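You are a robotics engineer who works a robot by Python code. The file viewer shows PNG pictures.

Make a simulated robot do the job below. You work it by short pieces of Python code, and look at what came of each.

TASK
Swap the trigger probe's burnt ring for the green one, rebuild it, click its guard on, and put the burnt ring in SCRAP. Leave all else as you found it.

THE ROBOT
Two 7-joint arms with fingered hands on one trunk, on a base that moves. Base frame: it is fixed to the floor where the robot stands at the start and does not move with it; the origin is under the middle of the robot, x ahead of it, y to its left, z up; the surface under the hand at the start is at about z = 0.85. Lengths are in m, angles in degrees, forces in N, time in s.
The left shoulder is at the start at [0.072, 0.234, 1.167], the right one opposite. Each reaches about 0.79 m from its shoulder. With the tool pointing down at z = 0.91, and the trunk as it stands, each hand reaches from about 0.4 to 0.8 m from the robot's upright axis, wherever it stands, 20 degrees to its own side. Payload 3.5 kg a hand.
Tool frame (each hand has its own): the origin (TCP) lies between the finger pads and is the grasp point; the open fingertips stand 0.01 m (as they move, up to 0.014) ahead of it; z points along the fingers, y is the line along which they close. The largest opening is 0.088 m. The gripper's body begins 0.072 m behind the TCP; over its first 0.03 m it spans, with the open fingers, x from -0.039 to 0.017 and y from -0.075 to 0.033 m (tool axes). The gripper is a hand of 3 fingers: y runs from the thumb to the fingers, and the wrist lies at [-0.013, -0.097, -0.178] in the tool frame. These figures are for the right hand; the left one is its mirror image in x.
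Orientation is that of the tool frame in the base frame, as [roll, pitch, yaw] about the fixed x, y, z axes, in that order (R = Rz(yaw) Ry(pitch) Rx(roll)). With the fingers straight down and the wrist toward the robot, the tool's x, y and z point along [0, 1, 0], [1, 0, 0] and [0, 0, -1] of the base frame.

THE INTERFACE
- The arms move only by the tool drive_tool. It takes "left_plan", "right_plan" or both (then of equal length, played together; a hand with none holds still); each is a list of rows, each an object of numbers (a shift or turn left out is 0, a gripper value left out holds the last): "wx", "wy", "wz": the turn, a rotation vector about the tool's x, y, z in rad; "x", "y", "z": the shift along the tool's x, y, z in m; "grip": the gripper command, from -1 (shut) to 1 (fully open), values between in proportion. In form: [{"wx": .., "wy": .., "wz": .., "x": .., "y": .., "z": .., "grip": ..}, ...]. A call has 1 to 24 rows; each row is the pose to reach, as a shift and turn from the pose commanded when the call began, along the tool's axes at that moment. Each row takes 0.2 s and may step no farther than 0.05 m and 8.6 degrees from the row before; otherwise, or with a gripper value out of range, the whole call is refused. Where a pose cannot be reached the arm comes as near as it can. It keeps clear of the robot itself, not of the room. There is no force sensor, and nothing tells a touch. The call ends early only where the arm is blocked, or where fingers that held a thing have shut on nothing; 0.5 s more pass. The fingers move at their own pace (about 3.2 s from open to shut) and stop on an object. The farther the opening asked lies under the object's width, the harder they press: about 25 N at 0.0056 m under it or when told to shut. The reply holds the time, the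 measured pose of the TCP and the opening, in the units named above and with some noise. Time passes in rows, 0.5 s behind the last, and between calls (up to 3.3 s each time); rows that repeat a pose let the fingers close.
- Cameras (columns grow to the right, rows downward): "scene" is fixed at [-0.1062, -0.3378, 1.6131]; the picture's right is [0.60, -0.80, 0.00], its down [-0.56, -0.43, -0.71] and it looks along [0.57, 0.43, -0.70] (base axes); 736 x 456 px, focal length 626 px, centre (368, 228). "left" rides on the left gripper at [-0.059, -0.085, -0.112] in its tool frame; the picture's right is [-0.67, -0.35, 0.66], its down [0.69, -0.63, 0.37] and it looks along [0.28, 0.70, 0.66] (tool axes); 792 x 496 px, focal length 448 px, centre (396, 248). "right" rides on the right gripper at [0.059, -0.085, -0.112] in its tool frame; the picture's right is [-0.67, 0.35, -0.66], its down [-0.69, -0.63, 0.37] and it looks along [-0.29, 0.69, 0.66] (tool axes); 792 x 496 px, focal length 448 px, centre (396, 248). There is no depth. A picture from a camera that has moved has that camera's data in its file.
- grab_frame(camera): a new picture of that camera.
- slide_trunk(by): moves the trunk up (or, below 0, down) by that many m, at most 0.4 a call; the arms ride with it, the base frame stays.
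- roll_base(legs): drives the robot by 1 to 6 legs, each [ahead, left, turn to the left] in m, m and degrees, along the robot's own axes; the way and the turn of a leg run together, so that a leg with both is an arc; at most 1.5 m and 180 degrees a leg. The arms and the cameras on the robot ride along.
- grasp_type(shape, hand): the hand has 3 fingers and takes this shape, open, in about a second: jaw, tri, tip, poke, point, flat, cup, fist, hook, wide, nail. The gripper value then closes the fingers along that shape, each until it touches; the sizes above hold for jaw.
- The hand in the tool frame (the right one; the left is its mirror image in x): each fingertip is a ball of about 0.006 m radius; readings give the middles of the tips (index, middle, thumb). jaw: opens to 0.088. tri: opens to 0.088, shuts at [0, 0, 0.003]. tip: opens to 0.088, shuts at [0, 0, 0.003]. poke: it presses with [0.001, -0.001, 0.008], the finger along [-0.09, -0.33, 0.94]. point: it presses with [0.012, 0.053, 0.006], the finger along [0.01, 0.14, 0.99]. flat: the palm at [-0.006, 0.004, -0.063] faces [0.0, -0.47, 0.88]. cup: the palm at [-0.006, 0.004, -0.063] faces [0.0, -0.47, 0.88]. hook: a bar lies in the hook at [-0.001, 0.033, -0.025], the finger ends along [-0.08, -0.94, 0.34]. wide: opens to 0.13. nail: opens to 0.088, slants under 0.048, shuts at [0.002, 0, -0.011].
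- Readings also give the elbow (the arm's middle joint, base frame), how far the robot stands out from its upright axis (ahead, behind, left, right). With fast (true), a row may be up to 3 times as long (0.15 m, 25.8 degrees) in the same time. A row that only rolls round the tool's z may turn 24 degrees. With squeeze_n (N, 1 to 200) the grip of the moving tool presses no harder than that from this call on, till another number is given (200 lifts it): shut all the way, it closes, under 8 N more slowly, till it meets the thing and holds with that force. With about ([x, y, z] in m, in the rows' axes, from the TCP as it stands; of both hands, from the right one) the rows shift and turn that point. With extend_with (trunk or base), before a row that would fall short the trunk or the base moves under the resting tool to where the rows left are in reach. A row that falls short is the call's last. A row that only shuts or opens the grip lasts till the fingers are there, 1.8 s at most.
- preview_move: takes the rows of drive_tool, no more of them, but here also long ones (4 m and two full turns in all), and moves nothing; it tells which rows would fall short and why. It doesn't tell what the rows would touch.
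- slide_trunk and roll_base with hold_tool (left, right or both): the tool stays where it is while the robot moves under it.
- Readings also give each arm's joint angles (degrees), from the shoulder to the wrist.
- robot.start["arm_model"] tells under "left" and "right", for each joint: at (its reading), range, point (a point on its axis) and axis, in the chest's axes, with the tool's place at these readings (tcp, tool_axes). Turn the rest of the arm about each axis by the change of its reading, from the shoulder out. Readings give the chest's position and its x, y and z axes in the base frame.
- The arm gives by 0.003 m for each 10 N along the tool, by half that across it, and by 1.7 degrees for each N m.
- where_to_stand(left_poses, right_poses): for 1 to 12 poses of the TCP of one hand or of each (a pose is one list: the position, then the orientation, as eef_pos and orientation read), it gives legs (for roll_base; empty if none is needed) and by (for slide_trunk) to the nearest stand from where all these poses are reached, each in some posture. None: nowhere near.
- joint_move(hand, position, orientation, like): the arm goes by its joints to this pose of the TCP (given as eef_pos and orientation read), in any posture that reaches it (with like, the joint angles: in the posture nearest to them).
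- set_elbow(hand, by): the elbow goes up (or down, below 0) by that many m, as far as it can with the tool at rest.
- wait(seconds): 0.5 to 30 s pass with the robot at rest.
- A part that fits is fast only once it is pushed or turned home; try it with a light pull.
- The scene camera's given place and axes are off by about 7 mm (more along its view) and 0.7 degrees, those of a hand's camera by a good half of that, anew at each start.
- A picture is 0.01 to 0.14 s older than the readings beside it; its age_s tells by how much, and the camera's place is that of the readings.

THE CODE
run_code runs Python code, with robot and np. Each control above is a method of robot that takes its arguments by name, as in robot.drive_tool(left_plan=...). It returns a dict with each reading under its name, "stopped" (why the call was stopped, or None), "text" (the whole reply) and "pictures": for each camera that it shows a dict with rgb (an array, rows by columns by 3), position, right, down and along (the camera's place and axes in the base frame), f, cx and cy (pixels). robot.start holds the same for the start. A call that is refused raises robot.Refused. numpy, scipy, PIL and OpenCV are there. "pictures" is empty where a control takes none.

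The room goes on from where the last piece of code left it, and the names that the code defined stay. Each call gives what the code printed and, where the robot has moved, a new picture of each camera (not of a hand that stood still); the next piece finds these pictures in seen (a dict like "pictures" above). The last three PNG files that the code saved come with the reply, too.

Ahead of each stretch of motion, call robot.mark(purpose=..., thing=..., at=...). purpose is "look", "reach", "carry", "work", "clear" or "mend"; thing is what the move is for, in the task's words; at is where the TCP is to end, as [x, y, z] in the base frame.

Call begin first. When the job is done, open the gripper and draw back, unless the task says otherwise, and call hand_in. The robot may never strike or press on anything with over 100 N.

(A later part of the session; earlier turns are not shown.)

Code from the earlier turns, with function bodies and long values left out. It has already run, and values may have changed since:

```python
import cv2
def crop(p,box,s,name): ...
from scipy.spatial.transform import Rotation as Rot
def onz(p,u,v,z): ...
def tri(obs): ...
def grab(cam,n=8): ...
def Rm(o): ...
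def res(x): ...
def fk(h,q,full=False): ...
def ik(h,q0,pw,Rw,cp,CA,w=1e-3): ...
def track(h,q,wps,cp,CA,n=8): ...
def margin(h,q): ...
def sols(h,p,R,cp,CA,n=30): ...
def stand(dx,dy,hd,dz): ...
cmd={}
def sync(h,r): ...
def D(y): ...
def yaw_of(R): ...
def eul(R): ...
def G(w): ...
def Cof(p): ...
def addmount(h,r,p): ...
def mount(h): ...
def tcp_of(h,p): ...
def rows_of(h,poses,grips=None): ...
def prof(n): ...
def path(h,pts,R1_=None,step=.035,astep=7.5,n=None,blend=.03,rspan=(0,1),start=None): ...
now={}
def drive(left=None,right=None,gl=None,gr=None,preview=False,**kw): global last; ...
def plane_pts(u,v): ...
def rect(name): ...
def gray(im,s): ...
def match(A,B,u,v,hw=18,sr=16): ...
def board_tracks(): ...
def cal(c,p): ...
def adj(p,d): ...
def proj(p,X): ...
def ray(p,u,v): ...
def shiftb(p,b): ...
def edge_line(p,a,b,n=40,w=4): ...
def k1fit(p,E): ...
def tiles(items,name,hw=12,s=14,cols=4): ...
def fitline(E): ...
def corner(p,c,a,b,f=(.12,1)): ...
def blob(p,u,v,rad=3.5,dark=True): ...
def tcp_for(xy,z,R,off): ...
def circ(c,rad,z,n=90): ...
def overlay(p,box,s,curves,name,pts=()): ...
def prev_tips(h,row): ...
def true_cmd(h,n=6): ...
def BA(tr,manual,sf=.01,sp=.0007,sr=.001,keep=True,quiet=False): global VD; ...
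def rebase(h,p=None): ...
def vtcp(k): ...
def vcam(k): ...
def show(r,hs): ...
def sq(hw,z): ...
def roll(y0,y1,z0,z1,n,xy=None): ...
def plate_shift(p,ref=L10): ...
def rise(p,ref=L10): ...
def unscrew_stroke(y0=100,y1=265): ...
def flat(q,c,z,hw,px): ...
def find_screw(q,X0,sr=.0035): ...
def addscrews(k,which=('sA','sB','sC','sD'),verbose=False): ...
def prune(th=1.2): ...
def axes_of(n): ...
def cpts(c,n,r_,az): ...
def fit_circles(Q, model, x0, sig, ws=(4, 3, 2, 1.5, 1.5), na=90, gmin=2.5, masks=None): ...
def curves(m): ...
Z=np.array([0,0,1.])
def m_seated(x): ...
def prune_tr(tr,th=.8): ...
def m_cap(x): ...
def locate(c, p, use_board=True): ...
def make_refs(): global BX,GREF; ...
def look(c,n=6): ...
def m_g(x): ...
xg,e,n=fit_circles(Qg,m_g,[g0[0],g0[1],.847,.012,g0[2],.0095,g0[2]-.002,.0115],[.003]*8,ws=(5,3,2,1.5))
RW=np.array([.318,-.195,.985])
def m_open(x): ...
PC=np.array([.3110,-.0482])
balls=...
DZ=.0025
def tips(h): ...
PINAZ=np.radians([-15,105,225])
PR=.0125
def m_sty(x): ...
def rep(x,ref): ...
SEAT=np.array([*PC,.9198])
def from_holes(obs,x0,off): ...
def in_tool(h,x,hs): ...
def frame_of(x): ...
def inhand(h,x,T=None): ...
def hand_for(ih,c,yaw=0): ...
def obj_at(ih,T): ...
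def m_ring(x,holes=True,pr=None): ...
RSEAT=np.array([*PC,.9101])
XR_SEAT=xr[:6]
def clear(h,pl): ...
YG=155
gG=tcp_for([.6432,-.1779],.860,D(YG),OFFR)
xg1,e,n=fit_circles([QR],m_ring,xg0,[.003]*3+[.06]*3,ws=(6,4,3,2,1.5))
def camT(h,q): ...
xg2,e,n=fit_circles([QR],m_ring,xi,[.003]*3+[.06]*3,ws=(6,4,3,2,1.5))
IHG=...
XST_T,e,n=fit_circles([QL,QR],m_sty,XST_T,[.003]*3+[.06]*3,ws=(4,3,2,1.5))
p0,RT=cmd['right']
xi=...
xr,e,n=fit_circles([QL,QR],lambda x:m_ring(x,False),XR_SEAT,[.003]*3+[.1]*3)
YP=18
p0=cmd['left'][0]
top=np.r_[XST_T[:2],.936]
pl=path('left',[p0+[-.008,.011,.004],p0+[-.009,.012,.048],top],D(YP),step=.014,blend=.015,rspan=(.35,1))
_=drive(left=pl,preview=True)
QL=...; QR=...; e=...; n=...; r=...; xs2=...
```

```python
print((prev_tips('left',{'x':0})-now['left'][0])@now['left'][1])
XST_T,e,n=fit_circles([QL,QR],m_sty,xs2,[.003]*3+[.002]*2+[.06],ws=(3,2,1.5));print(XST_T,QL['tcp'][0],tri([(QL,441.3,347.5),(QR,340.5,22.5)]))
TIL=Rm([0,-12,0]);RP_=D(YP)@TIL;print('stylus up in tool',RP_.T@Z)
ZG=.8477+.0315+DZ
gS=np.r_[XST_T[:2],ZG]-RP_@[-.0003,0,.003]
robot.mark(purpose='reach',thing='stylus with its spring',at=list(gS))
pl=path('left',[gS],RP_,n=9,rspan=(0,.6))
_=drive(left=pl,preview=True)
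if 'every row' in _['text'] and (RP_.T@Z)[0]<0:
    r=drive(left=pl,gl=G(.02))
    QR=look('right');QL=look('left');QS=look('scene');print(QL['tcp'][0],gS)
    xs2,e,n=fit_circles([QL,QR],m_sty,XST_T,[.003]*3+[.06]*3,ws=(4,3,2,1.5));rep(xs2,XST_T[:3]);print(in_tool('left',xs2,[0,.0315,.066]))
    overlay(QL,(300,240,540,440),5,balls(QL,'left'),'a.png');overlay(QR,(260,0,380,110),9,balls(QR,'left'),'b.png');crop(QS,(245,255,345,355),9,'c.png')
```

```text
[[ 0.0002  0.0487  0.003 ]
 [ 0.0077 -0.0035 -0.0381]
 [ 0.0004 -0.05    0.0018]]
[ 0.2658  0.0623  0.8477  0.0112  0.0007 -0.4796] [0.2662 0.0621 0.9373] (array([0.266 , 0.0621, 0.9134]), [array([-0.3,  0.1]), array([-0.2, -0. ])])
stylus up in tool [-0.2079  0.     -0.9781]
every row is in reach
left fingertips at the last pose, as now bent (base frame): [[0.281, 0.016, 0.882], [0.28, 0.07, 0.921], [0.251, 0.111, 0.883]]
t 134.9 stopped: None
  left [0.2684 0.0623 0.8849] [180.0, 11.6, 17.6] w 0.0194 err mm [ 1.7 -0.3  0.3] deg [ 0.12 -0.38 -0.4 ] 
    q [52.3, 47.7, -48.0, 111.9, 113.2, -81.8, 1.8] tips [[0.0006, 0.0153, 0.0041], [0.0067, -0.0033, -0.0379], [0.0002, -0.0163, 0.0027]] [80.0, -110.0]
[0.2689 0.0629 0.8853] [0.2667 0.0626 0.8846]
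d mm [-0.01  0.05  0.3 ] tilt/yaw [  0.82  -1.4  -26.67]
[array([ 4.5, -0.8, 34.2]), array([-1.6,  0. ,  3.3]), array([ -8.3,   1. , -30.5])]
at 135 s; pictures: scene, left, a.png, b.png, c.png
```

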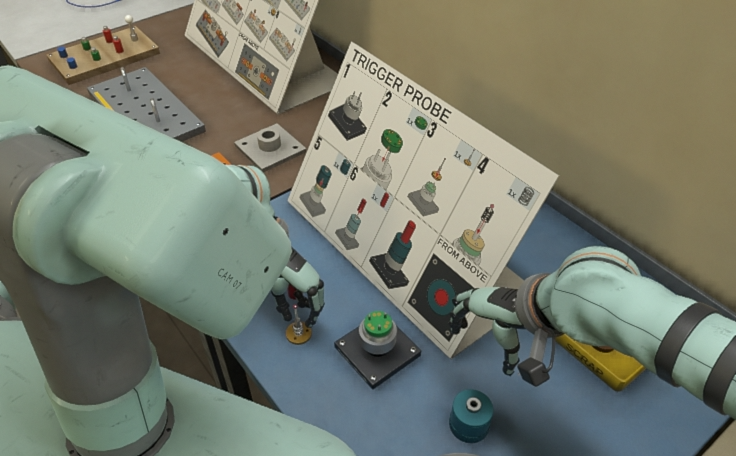

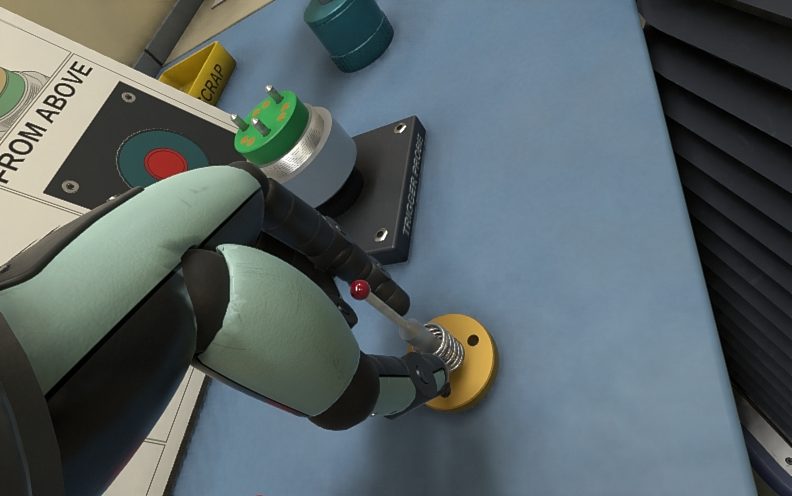

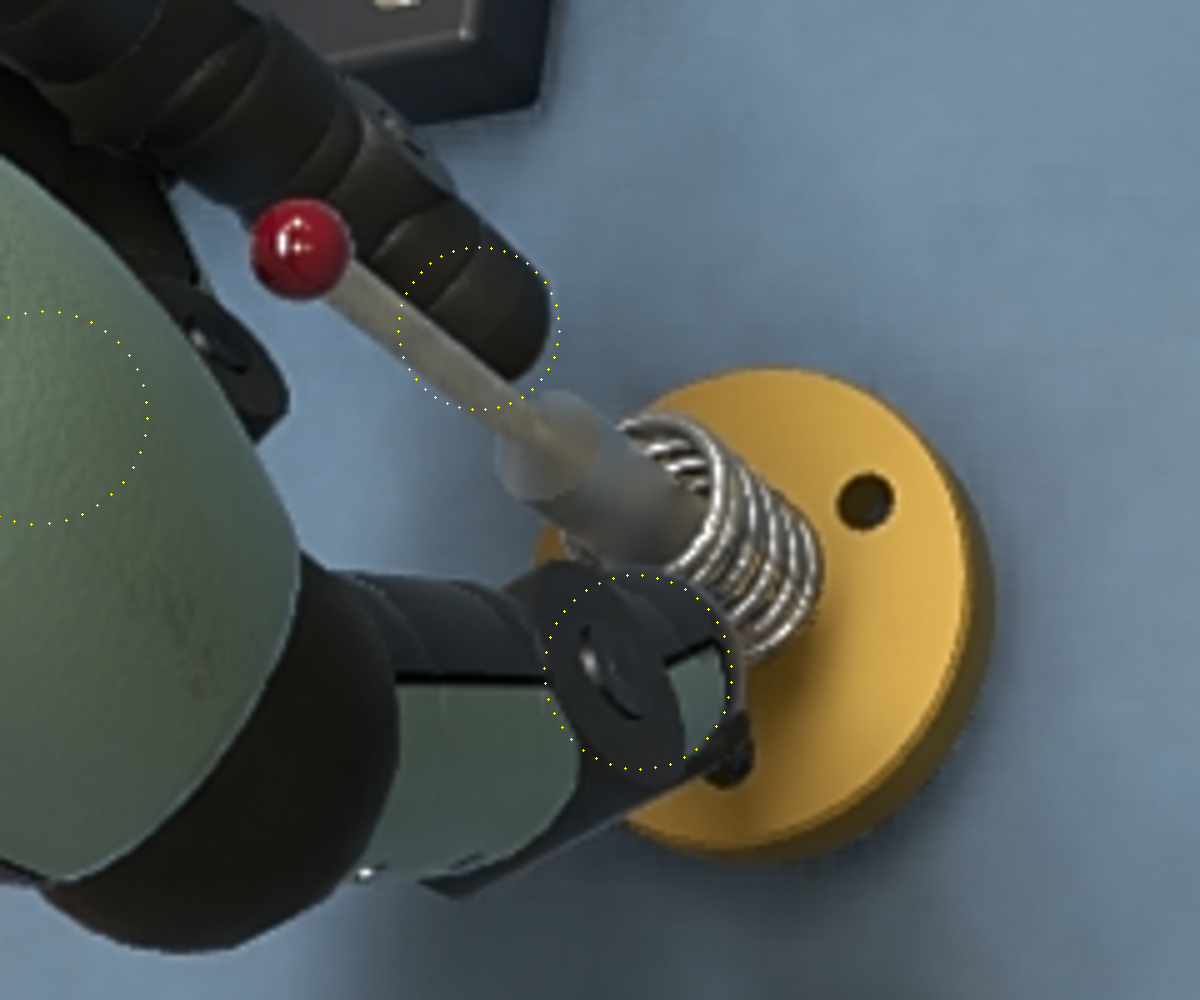

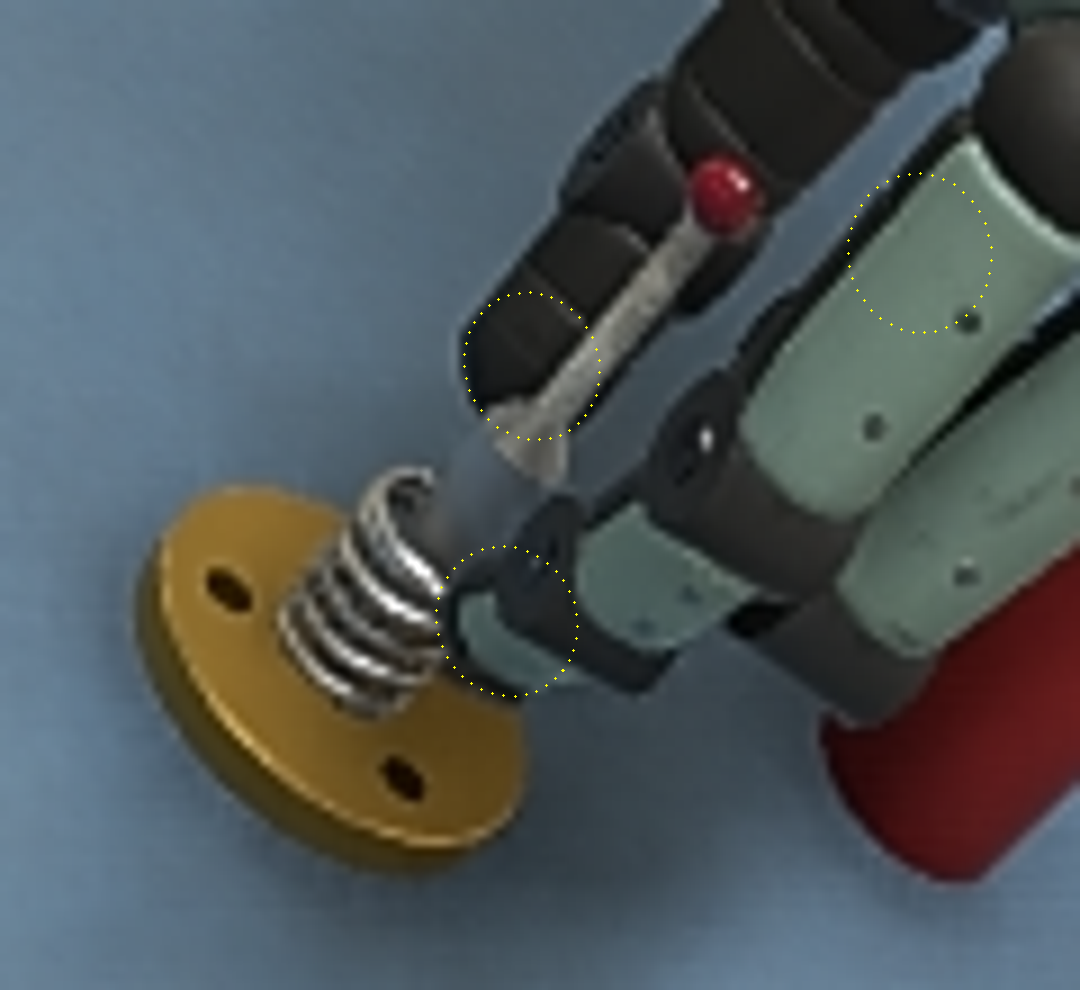

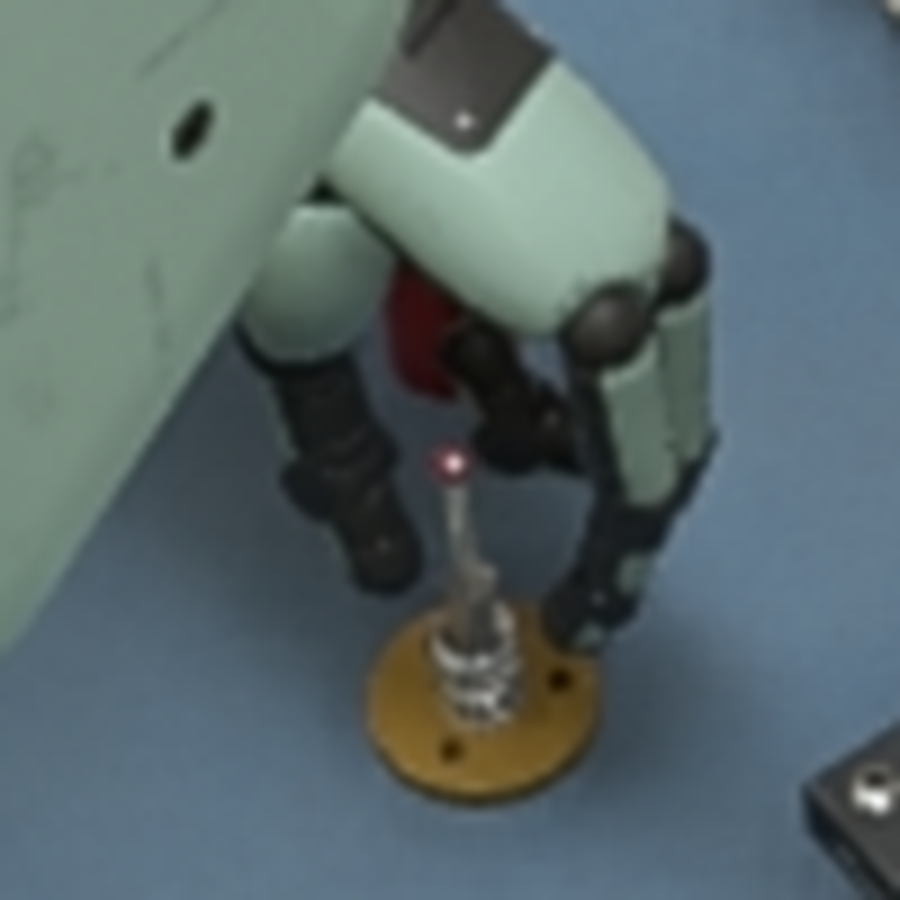

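```python
xt=D(YP)[:,0];gS=gS-xt*.0018
r=drive(left=[(gS,RP_)],gl=G(.015))
QR=look('right');QL=look('left')
def shank_in_tool(x,q):
    p,R=q['tcp'];return np.round(R.T@(np.r_[x[:2],.8477+.0315+DZ]-p)*1e3,2),np.round(now['left'][1].T@(np.r_[x[:2],.8477+.0315+DZ]-now['left'][0])*1e3,2)
a=shank_in_tool([.2659,.0622],QL);print(a)
if abs((a[0][0]+a[1][0])/2)<.8:
    r=drive(left=[(gS,RP_)],gl=-1,squeeze_n=8)
    QR=look('right');QL=look('left');QS=look('scene')
    xs2,e,n=fit_circles([QL,QR],m_sty,XST_T,[.003]*3+[.06]*3,ws=(4,3,2,1.5));rep(xs2,XST_T[:3]);print(in_tool('left',xs2,[0,.0315,.066]))
overlay(QL,(300,240,540,440),5,balls(QL,'left'),'a.png');overlay(QR,(260,0,380,110),9,balls(QR,'left'),'b.png');crop(look('scene'),(245,255,345,355),9,'c.png')
```

```text
t 135.5 stopped: None
  left [0.266  0.0623 0.8837] [179.8, 11.7, 17.7] w 0.0167 err mm [ 1.   0.3 -0.9] deg [-0.09 -0.35 -0.26] 
    q [52.1, 47.7, -48.1, 112.4, 112.8, -81.6, 2.2] tips [[0.0, 0.0125, 0.0026], [0.0072, -0.0035, -0.0399], [-0.0002, -0.0124, 0.0024]] [80.0, -110.0]
(array([-0.13, -0.7 ,  3.13]), array([0.28, 0.06, 1.98]))
t 137.0 stopped: None
  left [0.2661 0.0623 0.8836] [179.8, 11.7, 17.7] w 0.0041 err mm [ 1.1  0.3 -1. ] deg [-0.09 -0.35 -0.26] 
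    q [52.1, 47.7, -48.0, 112.4, 112.8, -81.6, 2.1] tips [[-0.0012, 0.0042, 0.003], [0.0069, -0.0026, -0.0444], [-0.0001, -0.0114, 0.0019]] [80.0, -110.0]
d mm [-0.32  1.77 -0.  ] tilt/yaw [  0.23   0.1  -29.4 ]
[array([ 6.8, -2. , 32.7]), array([ 0.5, -1.9,  1.8]), array([ -6.3,  -1.8, -32. ])]
at 137 s; pictures: scene, left, a.png, b.png, c.png
```

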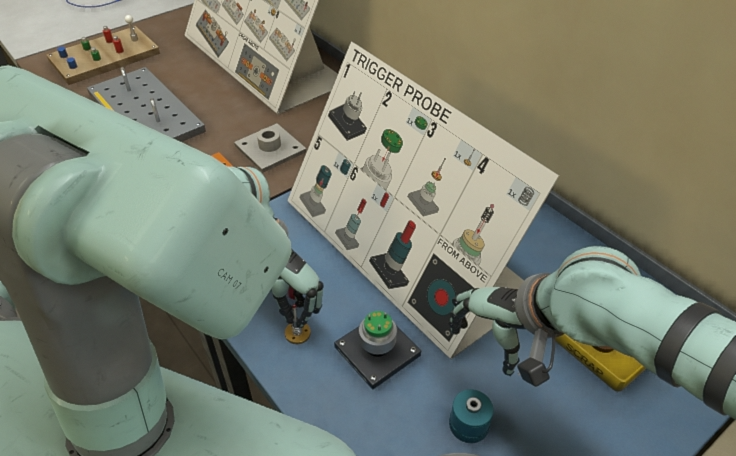

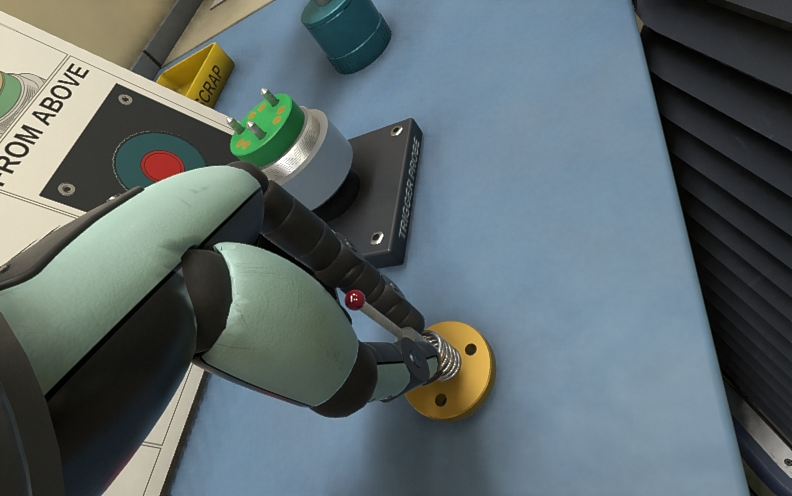

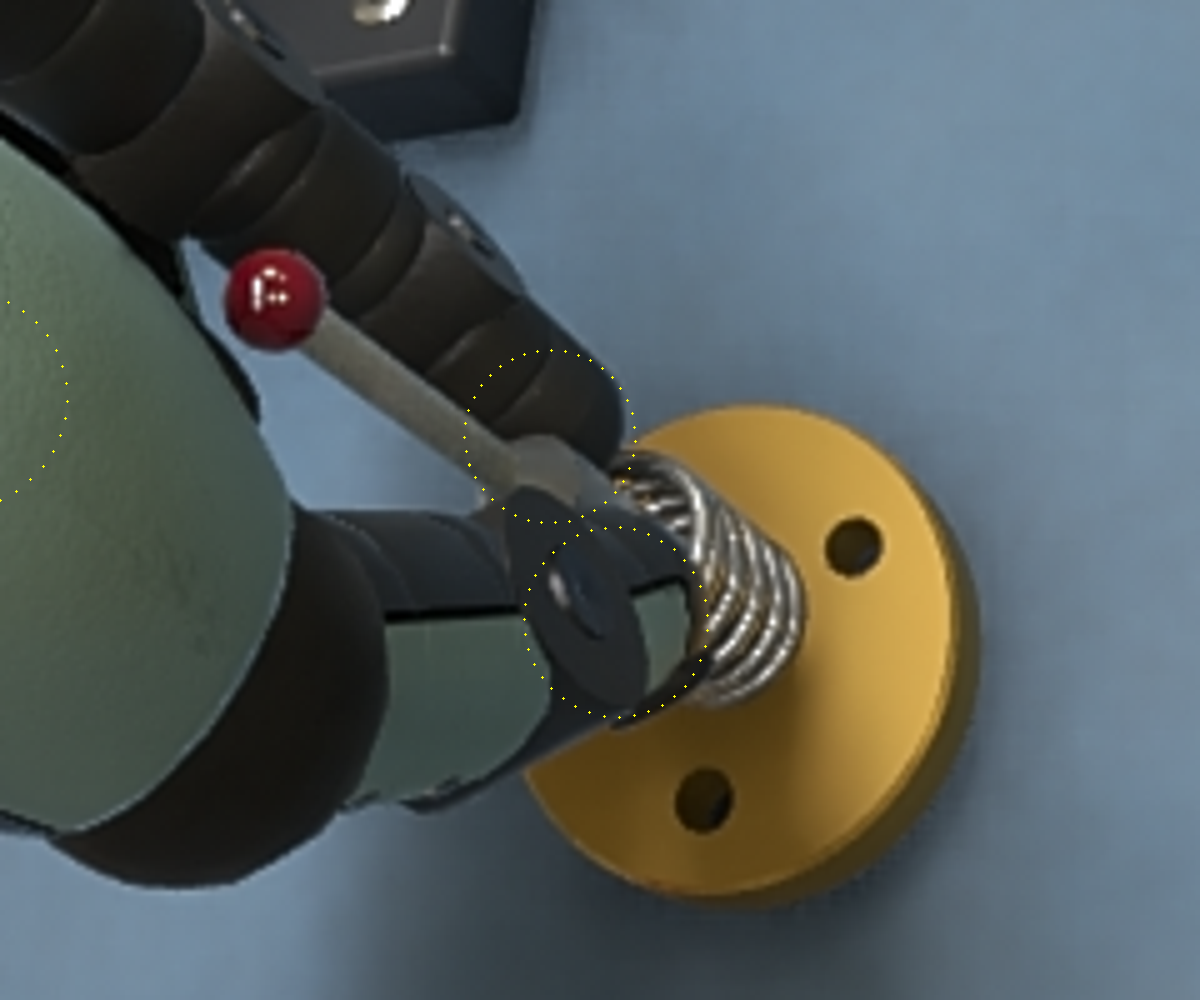

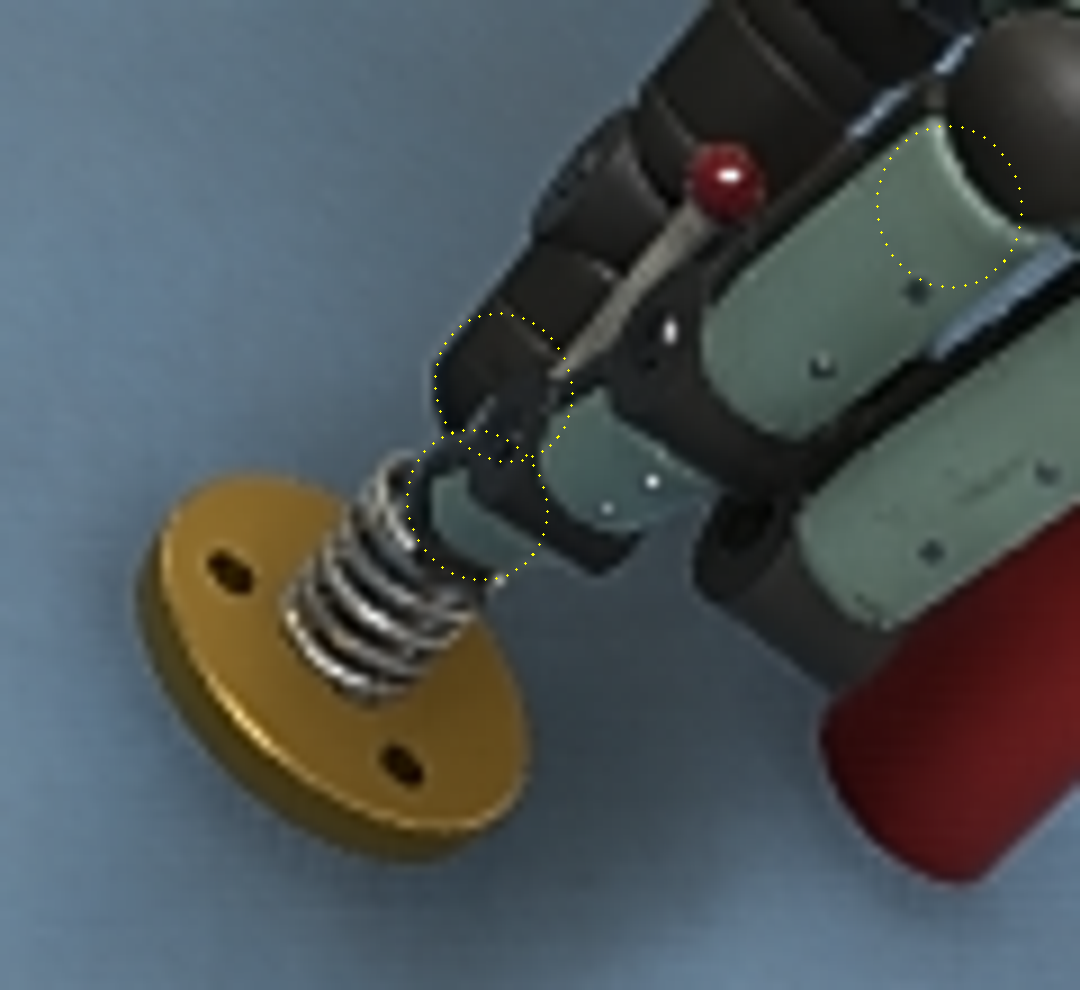

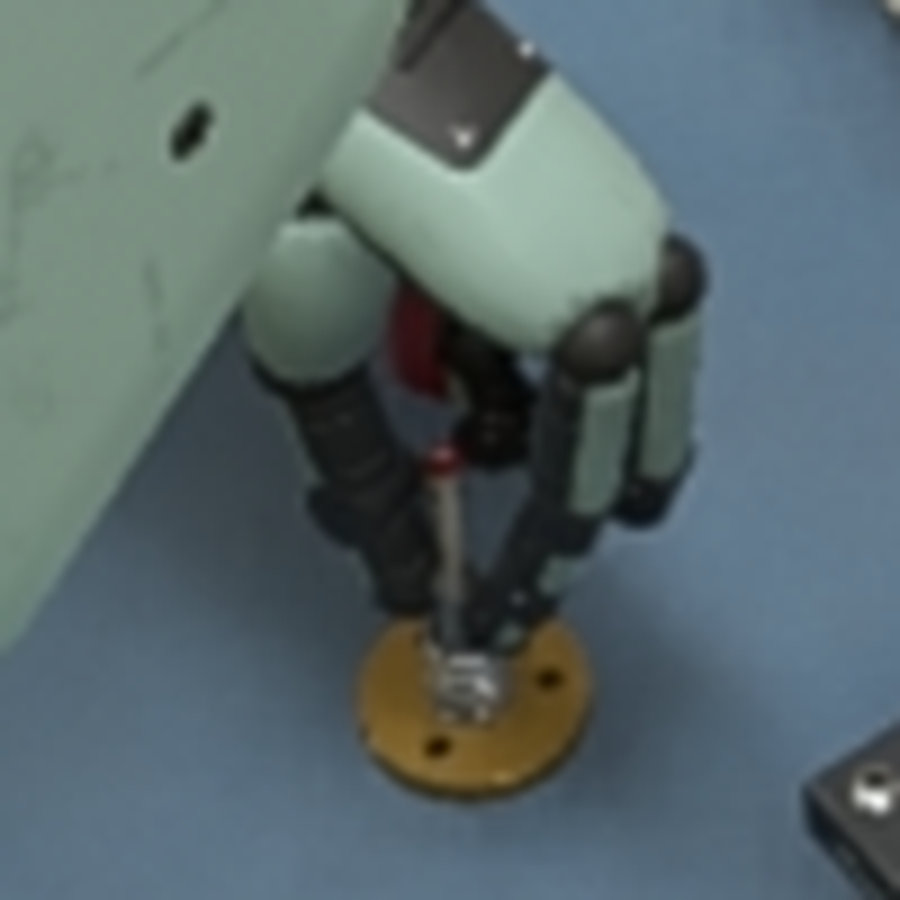

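```python
def ball_uv(q,X):
    uv=proj(q,X);rad=.003*q['f']/((X-q['position'])@q['along']);im=q['rgb'].astype(float)
    yy,xx=np.mgrid[0:im.shape[0],0:im.shape[1]]
    m=((im[...,0]>2.0*im[...,1])&(im[...,0]>30)&((xx+.5-uv[0])**2+(yy+.5-uv[1])**2<(2.2*rad)**2)).astype(np.uint8)
    cs,_=cv2.findContours(m,cv2.RETR_EXTERNAL,cv2.CHAIN_APPROX_NONE)
    if not cs:return None
    hull=cv2.convexHull(max(cs,key=cv2.contourArea));M=cv2.moments(hull)
    if not .65<M['m00']/(np.pi*rad**2)<1.5:return None
    return np.array([M['m10']/M['m00']+.5,M['m01']/M['m00']+.5])
def fit_sty(Q,xi,ws=(6,4,3,2,1.5)):
    x,e,n=fit_circles(Q,m_sty,xi,[.003]*3+[.06]*3,ws=ws)
    B=x[:3]+frame_of(x)[:,2]*.0657;ob=[(q,ball_uv(q,B)) for q in Q];ob=[(q,*uv) for q,uv in ob if uv is not None]
    if len(ob)>=2:
        B,rs=tri(ob)
        if np.abs(rs).max()<1.5:
            x[3:5]=(B-x[:3])[:2]/(B-x[:3])[2];x,e,n=fit_circles(Q,m_sty,x,[.003]*3+[.0003]*2+[.06],ws=(2,1.5))
    print('  ball views',len(ob),'e',round(e,2));return x,e
xs2,e=fit_sty([QL,QR],xs2);rep(xs2,XST_T[:3]);IHS=inhand('left',xs2,QL['tcp']);print(IHS[0])
robot.mark(purpose='carry',thing='stylus with its spring',at=[*PC,.956])
r=drive(left=[(gS+[0,0,z],RP_) for z in(.002,.005,.008)])
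QR=look('right');QL=look('left')
xi=obj_at(IHS,QL['tcp']);xs3,e=fit_sty([QL,QR],xi);rep(xi,XST_T[:3]);rep(xs3,XST_T[:3]);print(in_tool('left',xs3,[0,.0315,.066]))
overlay(QL,(300,240,540,440),5,curves(m_sty(xs3)),'a.png');overlay(QR,(260,0,380,110),9,curves(m_sty(xs3)),'b.png')
```

```text
ball views 2 e 0.28
d mm [-0.29  1.78  0.02] tilt/yaw [ -0.08   0.01 -29.38]
[ 0.0069 -0.0028  0.0361]
t 138.1 stopped: None
  left [0.2656 0.0621 0.8916] [179.9, 11.7, 17.6] w 0.0013 err mm [ 0.6  0.1 -1. ] deg [-0.   -0.32 -0.38] 
    q [53.0, 48.3, -47.8, 113.1, 113.7, -81.9, 3.0] tips [[-0.0016, 0.0037, 0.0043], [0.0069, -0.0034, -0.0467], [-0.0002, -0.0113, 0.0035]] [70.0, -110.0]
  ball views 2 e 0.3
d mm [-0.6   2.06  8.08] tilt/yaw [ -0.13  -0.04 -29.35]
d mm [-1.16  3.47  7.1 ] tilt/yaw [  0.22  -2.31 -31.26]
[array([ 7.2, -3.8, 33.5]), array([ 0.5, -2.5,  2.7]), array([ -6.7,  -1.1, -30.9])]
at 138 s; pictures: scene, left, a.png, b.png
```

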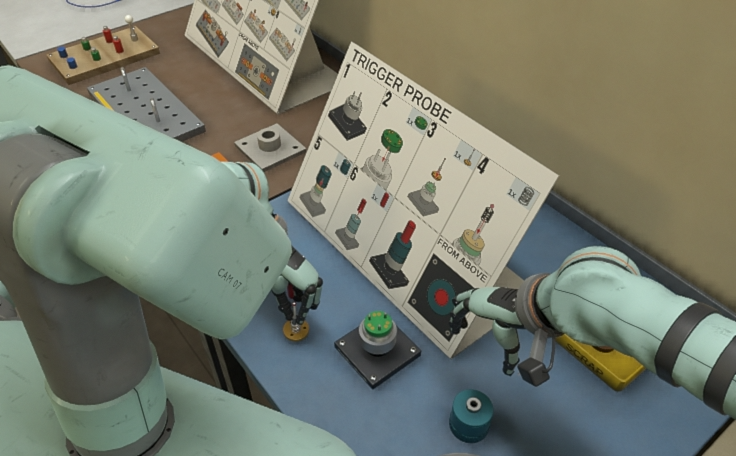

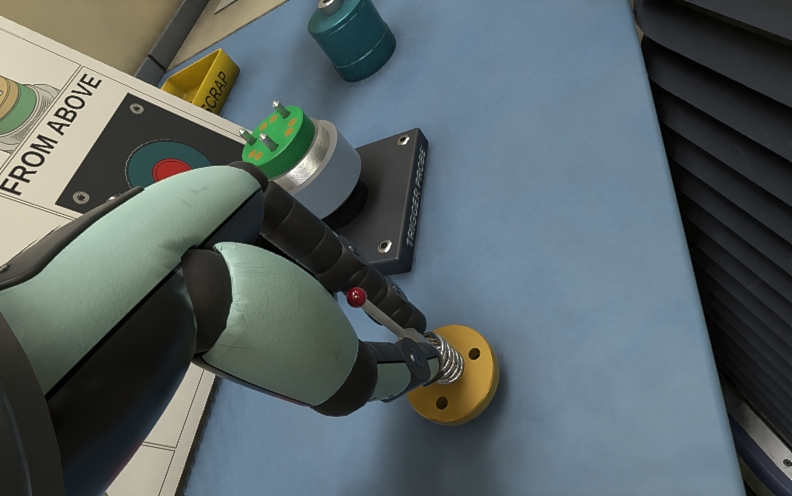

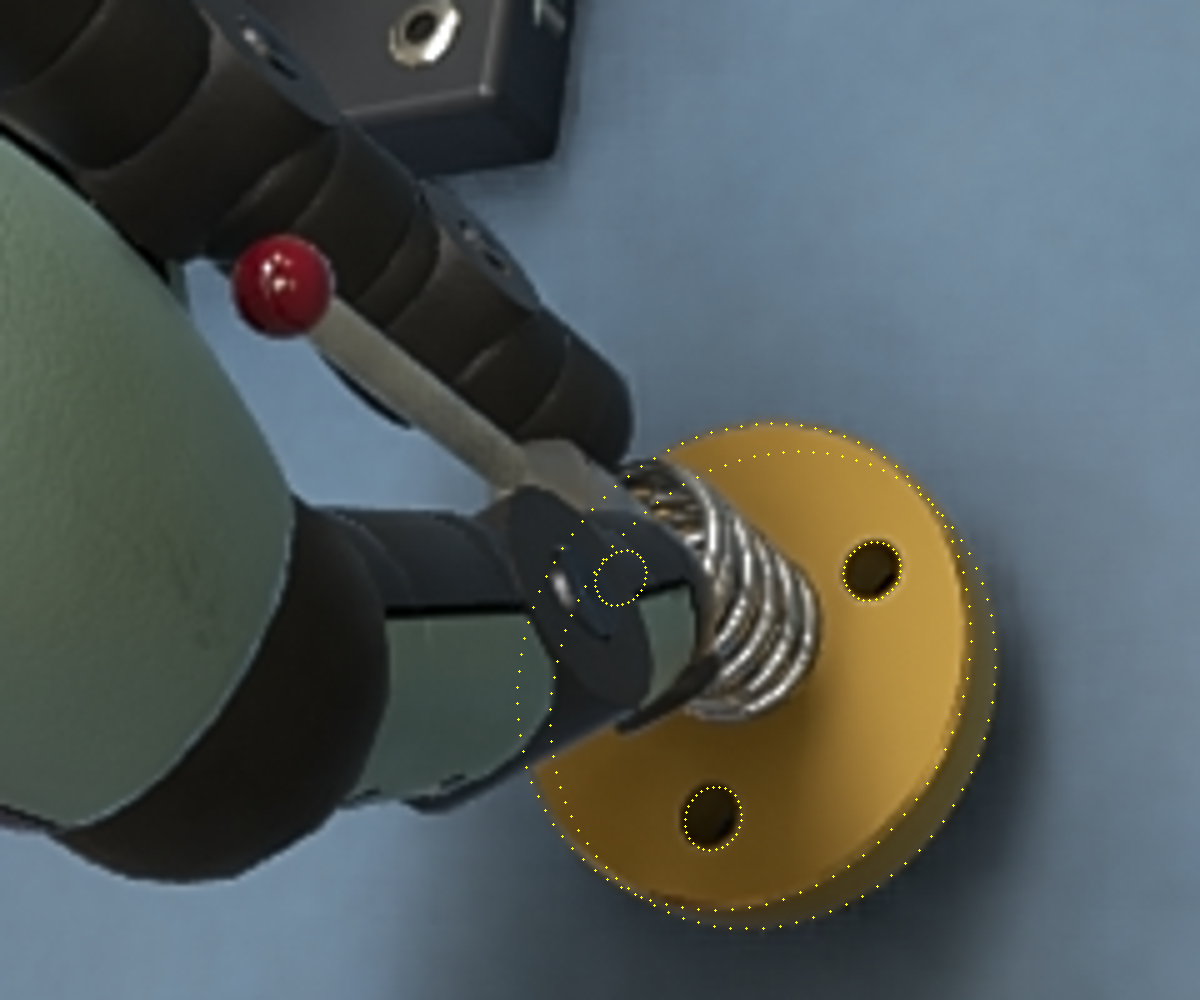

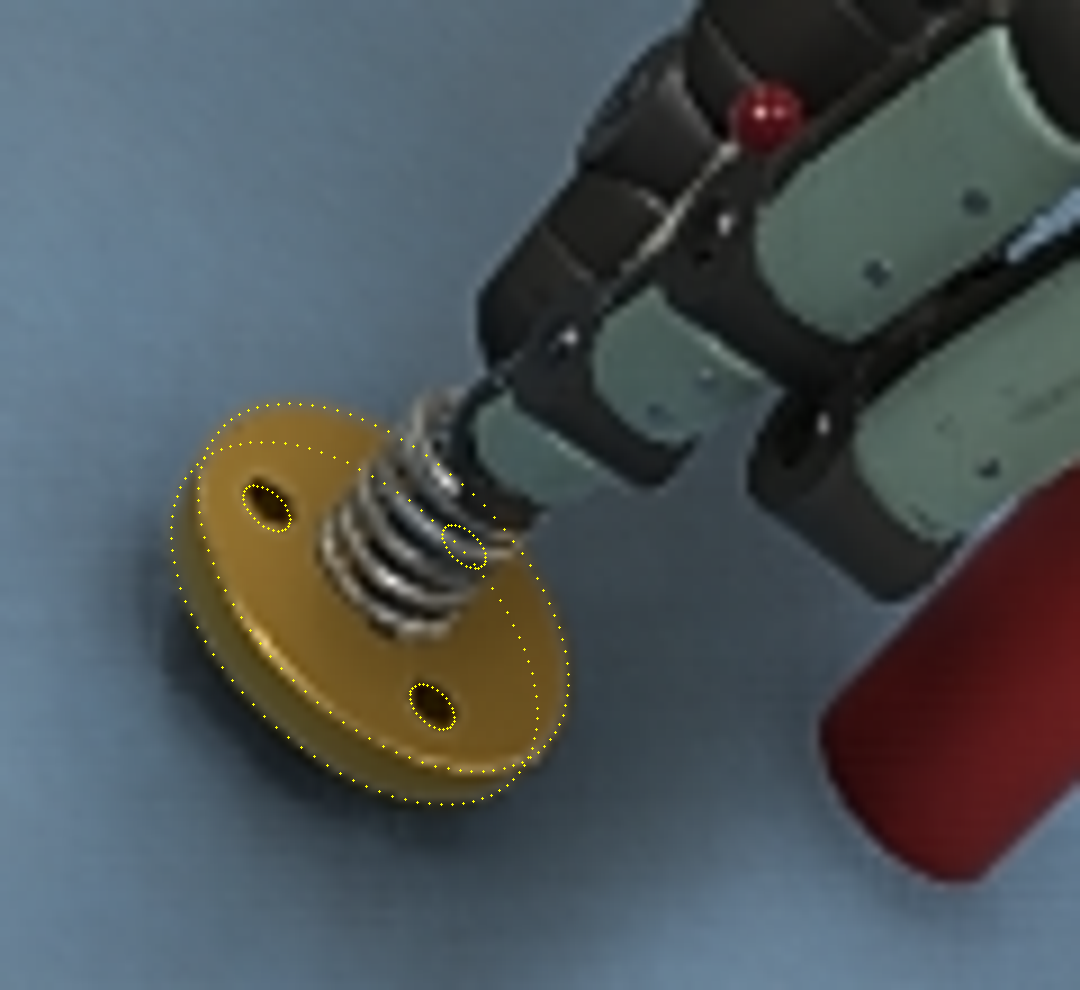

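```python
IHS=inhand('left',xs3,QL['tcp'])
pT,RT=hand_for(IHS,[*PC,.9335]);pT=pT-[.0005,.0003,0];print(pT,eul(RT))
p0=cmd['left'][0]
pl=path('left',[[p0[0]+.005,p0[1]-.012,pT[2]+.016],pT+[0,0,.016],pT],RT,step=.028,blend=.04,rspan=(.1,.85))
print(len(pl),clear('left',pl).min());_=drive(left=pl,preview=True)
if 'every row' in _['text']:
    r=drive(left=pl)
    QR=look('right');QL=look('left')
    xi=obj_at(IHS,QL['tcp']);xs4,e=fit_sty([QL,QR],xi);rep(xi,SEAT);rep(xs4,SEAT);print(in_tool('left',xs4,[0,.0315,.066]),QL['tcp'][0]-cmd['left'][0])
    overlay(QL,(340,260,600,470),5,curves(m_sty(xs4)),'a.png');overlay(QR,(300,30,480,200),7,curves(m_sty(xs4)),'b.png')
```

```text
[ 0.3132 -0.0496  0.9714] [177.53  12.12  48.42]
9 0.08
every row is in reach
left fingertips at the last pose, as now bent (base frame): [[0.314, -0.054, 0.968], [0.32, -0.033, 1.015], [0.303, -0.042, 0.968]]
t 140.6 stopped: stopped in row 9 (left hand): the held thing left the tool; the commanded pose is now the measured one
  left [ 0.3136 -0.05    0.9724] [177.6, 11.9, 48.2] w 0.0 err mm [ 0.4 -0.4  1. ] deg [ 0.21 -0.09 -0.23] 
    q [70.8, 37.1, -55.2, 117.3, 86.9, -78.3, 58.9] tips [[-0.0018, 0.0018, 0.0025], [0.0071, -0.0026, -0.0449], [-0.0001, -0.0085, 0.002]] [110.0, -120.0]
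   * stopped in row 9 (left hand) the held thing left the tool; the commanded pose is now the measured one
clock: 140.6
left_eef_pos: [0.3136, -0.05, 0.9724]
left_orientation: [177.6, 11.9, 48.2]
left_gripper_width: 0.0
left_shape: tip
left_fingertips: [[-0.0018, 0.0018, 0.0025], [0.0071, -0.0026, -0.0449], [-0.0001, -0.0085, 0.002]]
left_joint angles: [70.8, 37.1, -55.2, 117.3, 86.9, -78.3, 58.9]
left_elbow: [0.1605, 0.3132, 1.0699]
right_eef_pos: [0.3193, -0.1977, 0.9847]
right_orientation: [179.9, -0.2, 167.9]
right_gripper_width: 0.0678
right_shape: jaw
right_fingertips: [[0.0052, 0.0397, 0.0036], [-0.0095, 0.0391, 0.0036], [0.0003, -0.0403, 0.0029]]
right_joint angles: [79.3, 96.4, -74.1, 138.2, 110.1, -45.9, 7.0]
right_elbow: [0.208, -0.5546, 1.2309]
left joints allow a turn about the tool's z of: [110.0, -120.0]
trunk travel left (down, up): [-0.231, 0.223]
robot x, y, heading: [-0.082, -0.0992, 15.0]
stands out: [0.444, 0.264, 0.4, 0.589]
chest position: [-0.0719, -0.0962, 1.1548]
chest axes: [[0.9575, 0.2549, -0.1353], [-0.2571, 0.9664, 0.0011], [0.131, 0.0337, 0.9908]]
stopped in row 9 (left hand): the held thing left the tool; the commanded pose is now the measured one
  ball views 0 e 0.51
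d mm [ 0.63  0.25 13.94] tilt/yaw [-0.15 -0.25 -0.17]
d mm [-1.34  0.32 14.06] tilt/yaw [-0.16  3.89 -2.58]
[array([ 6.4, -5.8, 35.3]), array([ 1.4, -6. ,  4.2]), array([ -4. ,  -6.2, -29.9])] [0.001  0.0004 0.0002]
at 141 s; pictures: scene, left, a.png, b.png
```

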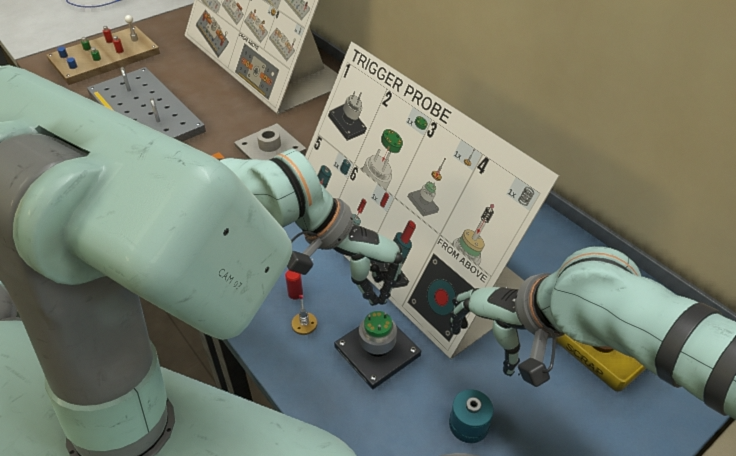

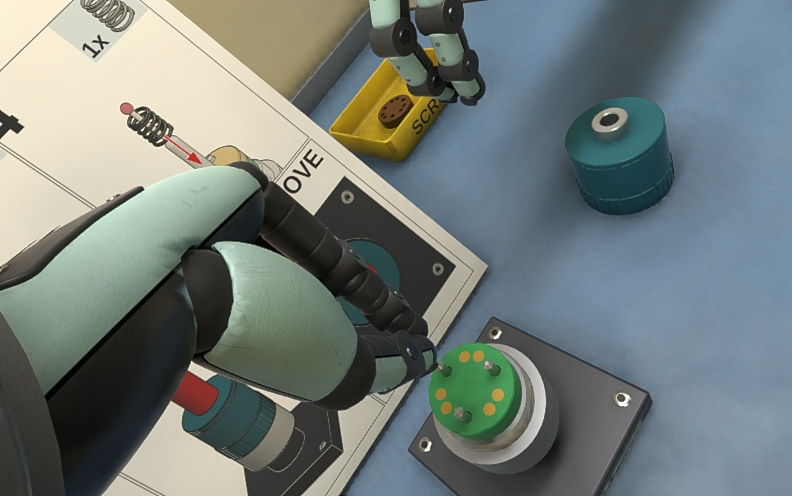

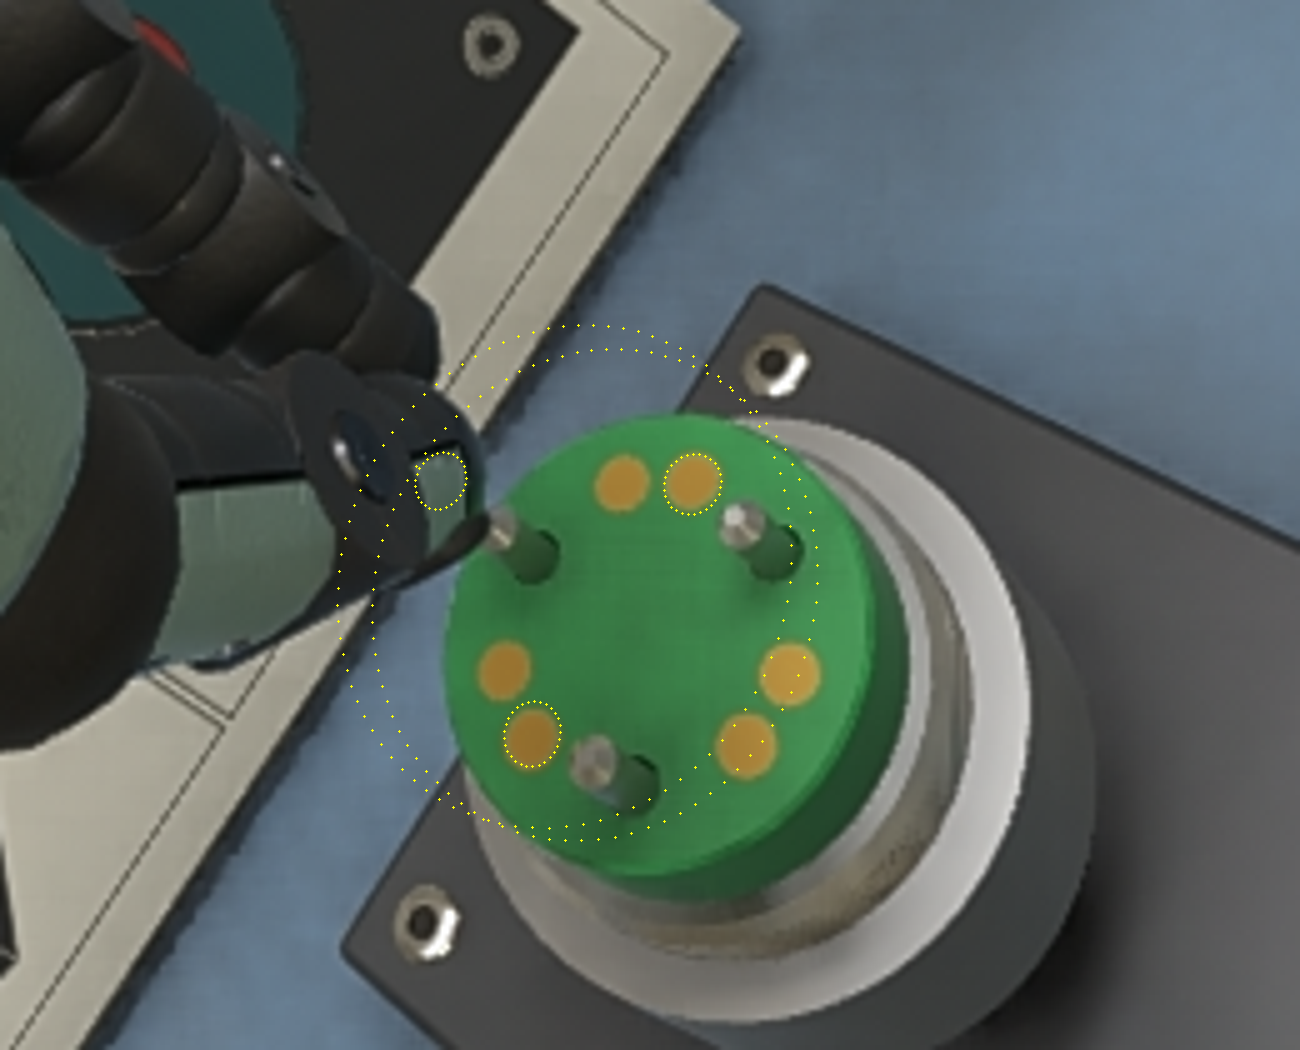

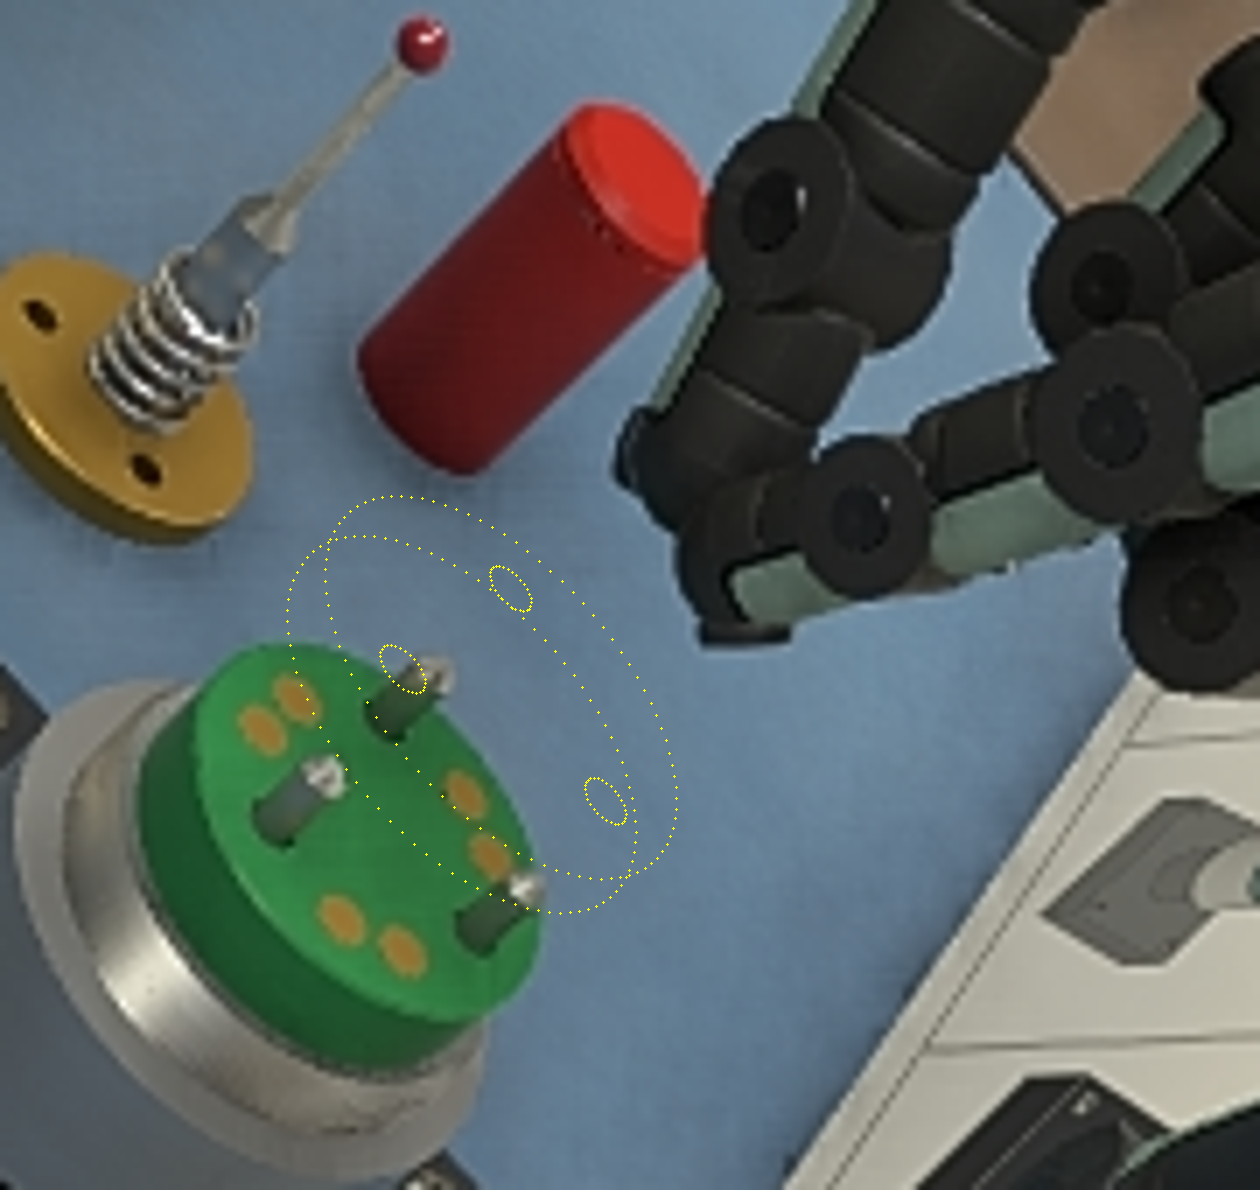

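```python
cmd['left']=((now['left'][0]+QL['tcp'][0])/2,Rot.from_matrix([now['left'][1],QL['tcp'][1]]).mean().as_matrix())
QS=look('scene')
h1=onz(QR,300+41/7,30+316/7,.853);h2=onz(QR,300+146/7,30+469/7,.853);print(h1,h2,np.linalg.norm(h1-h2))
m=(h1+h2)/2;t=(h2-h1)/np.linalg.norm(h2-h1);c=m+np.array([-t[1],t[0],0])*PR/2;az=np.arctan2(*(h2-c)[1::-1])-PINAZ[0]
XST_T,e,n=fit_circles([QR,QS],m_sty,[c[0],c[1],.8477,0,0,az],[.003,.003,.0002,.001,.001,.06],ws=(4,3,2,1.5));print(XST_T,np.degrees(XST_T[5]),e,onz(QR,300+423/7,30+45/7,.9134))
xg2_,e,n=fit_circles([QR,QS],m_g,xg,[.003,.003]+[.0001]*6);print('guard',xg2_[:2],xg[:2])
overlay(QR,(270,10,420,130),8,curves(m_sty(XST_T)),'a.png')
robot.mark(purpose='mend',thing='stylus with its spring',at=[*XST_T[:2],.884])
r=robot.grasp_type(shape='tri',hand='left');last=r;show(r,['left'])
print((prev_tips('left',{'x':0})-now['left'][0])@now['left'][1])
```

```text
[0.2712 0.0671 0.853 ] [0.2905 0.0574 0.853 ] 0.02162819309491386
[ 0.2836  0.067   0.8478  0.0002  0.0001 -0.7312] -41.89191843716176 0.2095842928233114 [0.2836 0.0674 0.9134]
guard [0.3201 0.1168] [0.3198 0.117 ]
t 141.5 stopped: None
  left [ 0.3135 -0.0497  0.9724] [177.6, 11.9, 48.2] w 0.0801 err mm [-0.4 -0.1  0.4] deg [-0.02  0.03 -0.03] 
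    q [70.8, 37.2, -55.2, 117.3, 86.9, -78.3, 58.9] tips [[-0.0051, 0.0457, 0.0052], [0.0075, 0.0453, 0.004], [-0.0004, -0.0476, 0.0015]] None
[[-0.0048  0.0455  0.0044]
 [ 0.0079  0.0476  0.0038]
 [ 0.001  -0.0506  0.0022]]
at 142 s; pictures: scene, left, a.png
```

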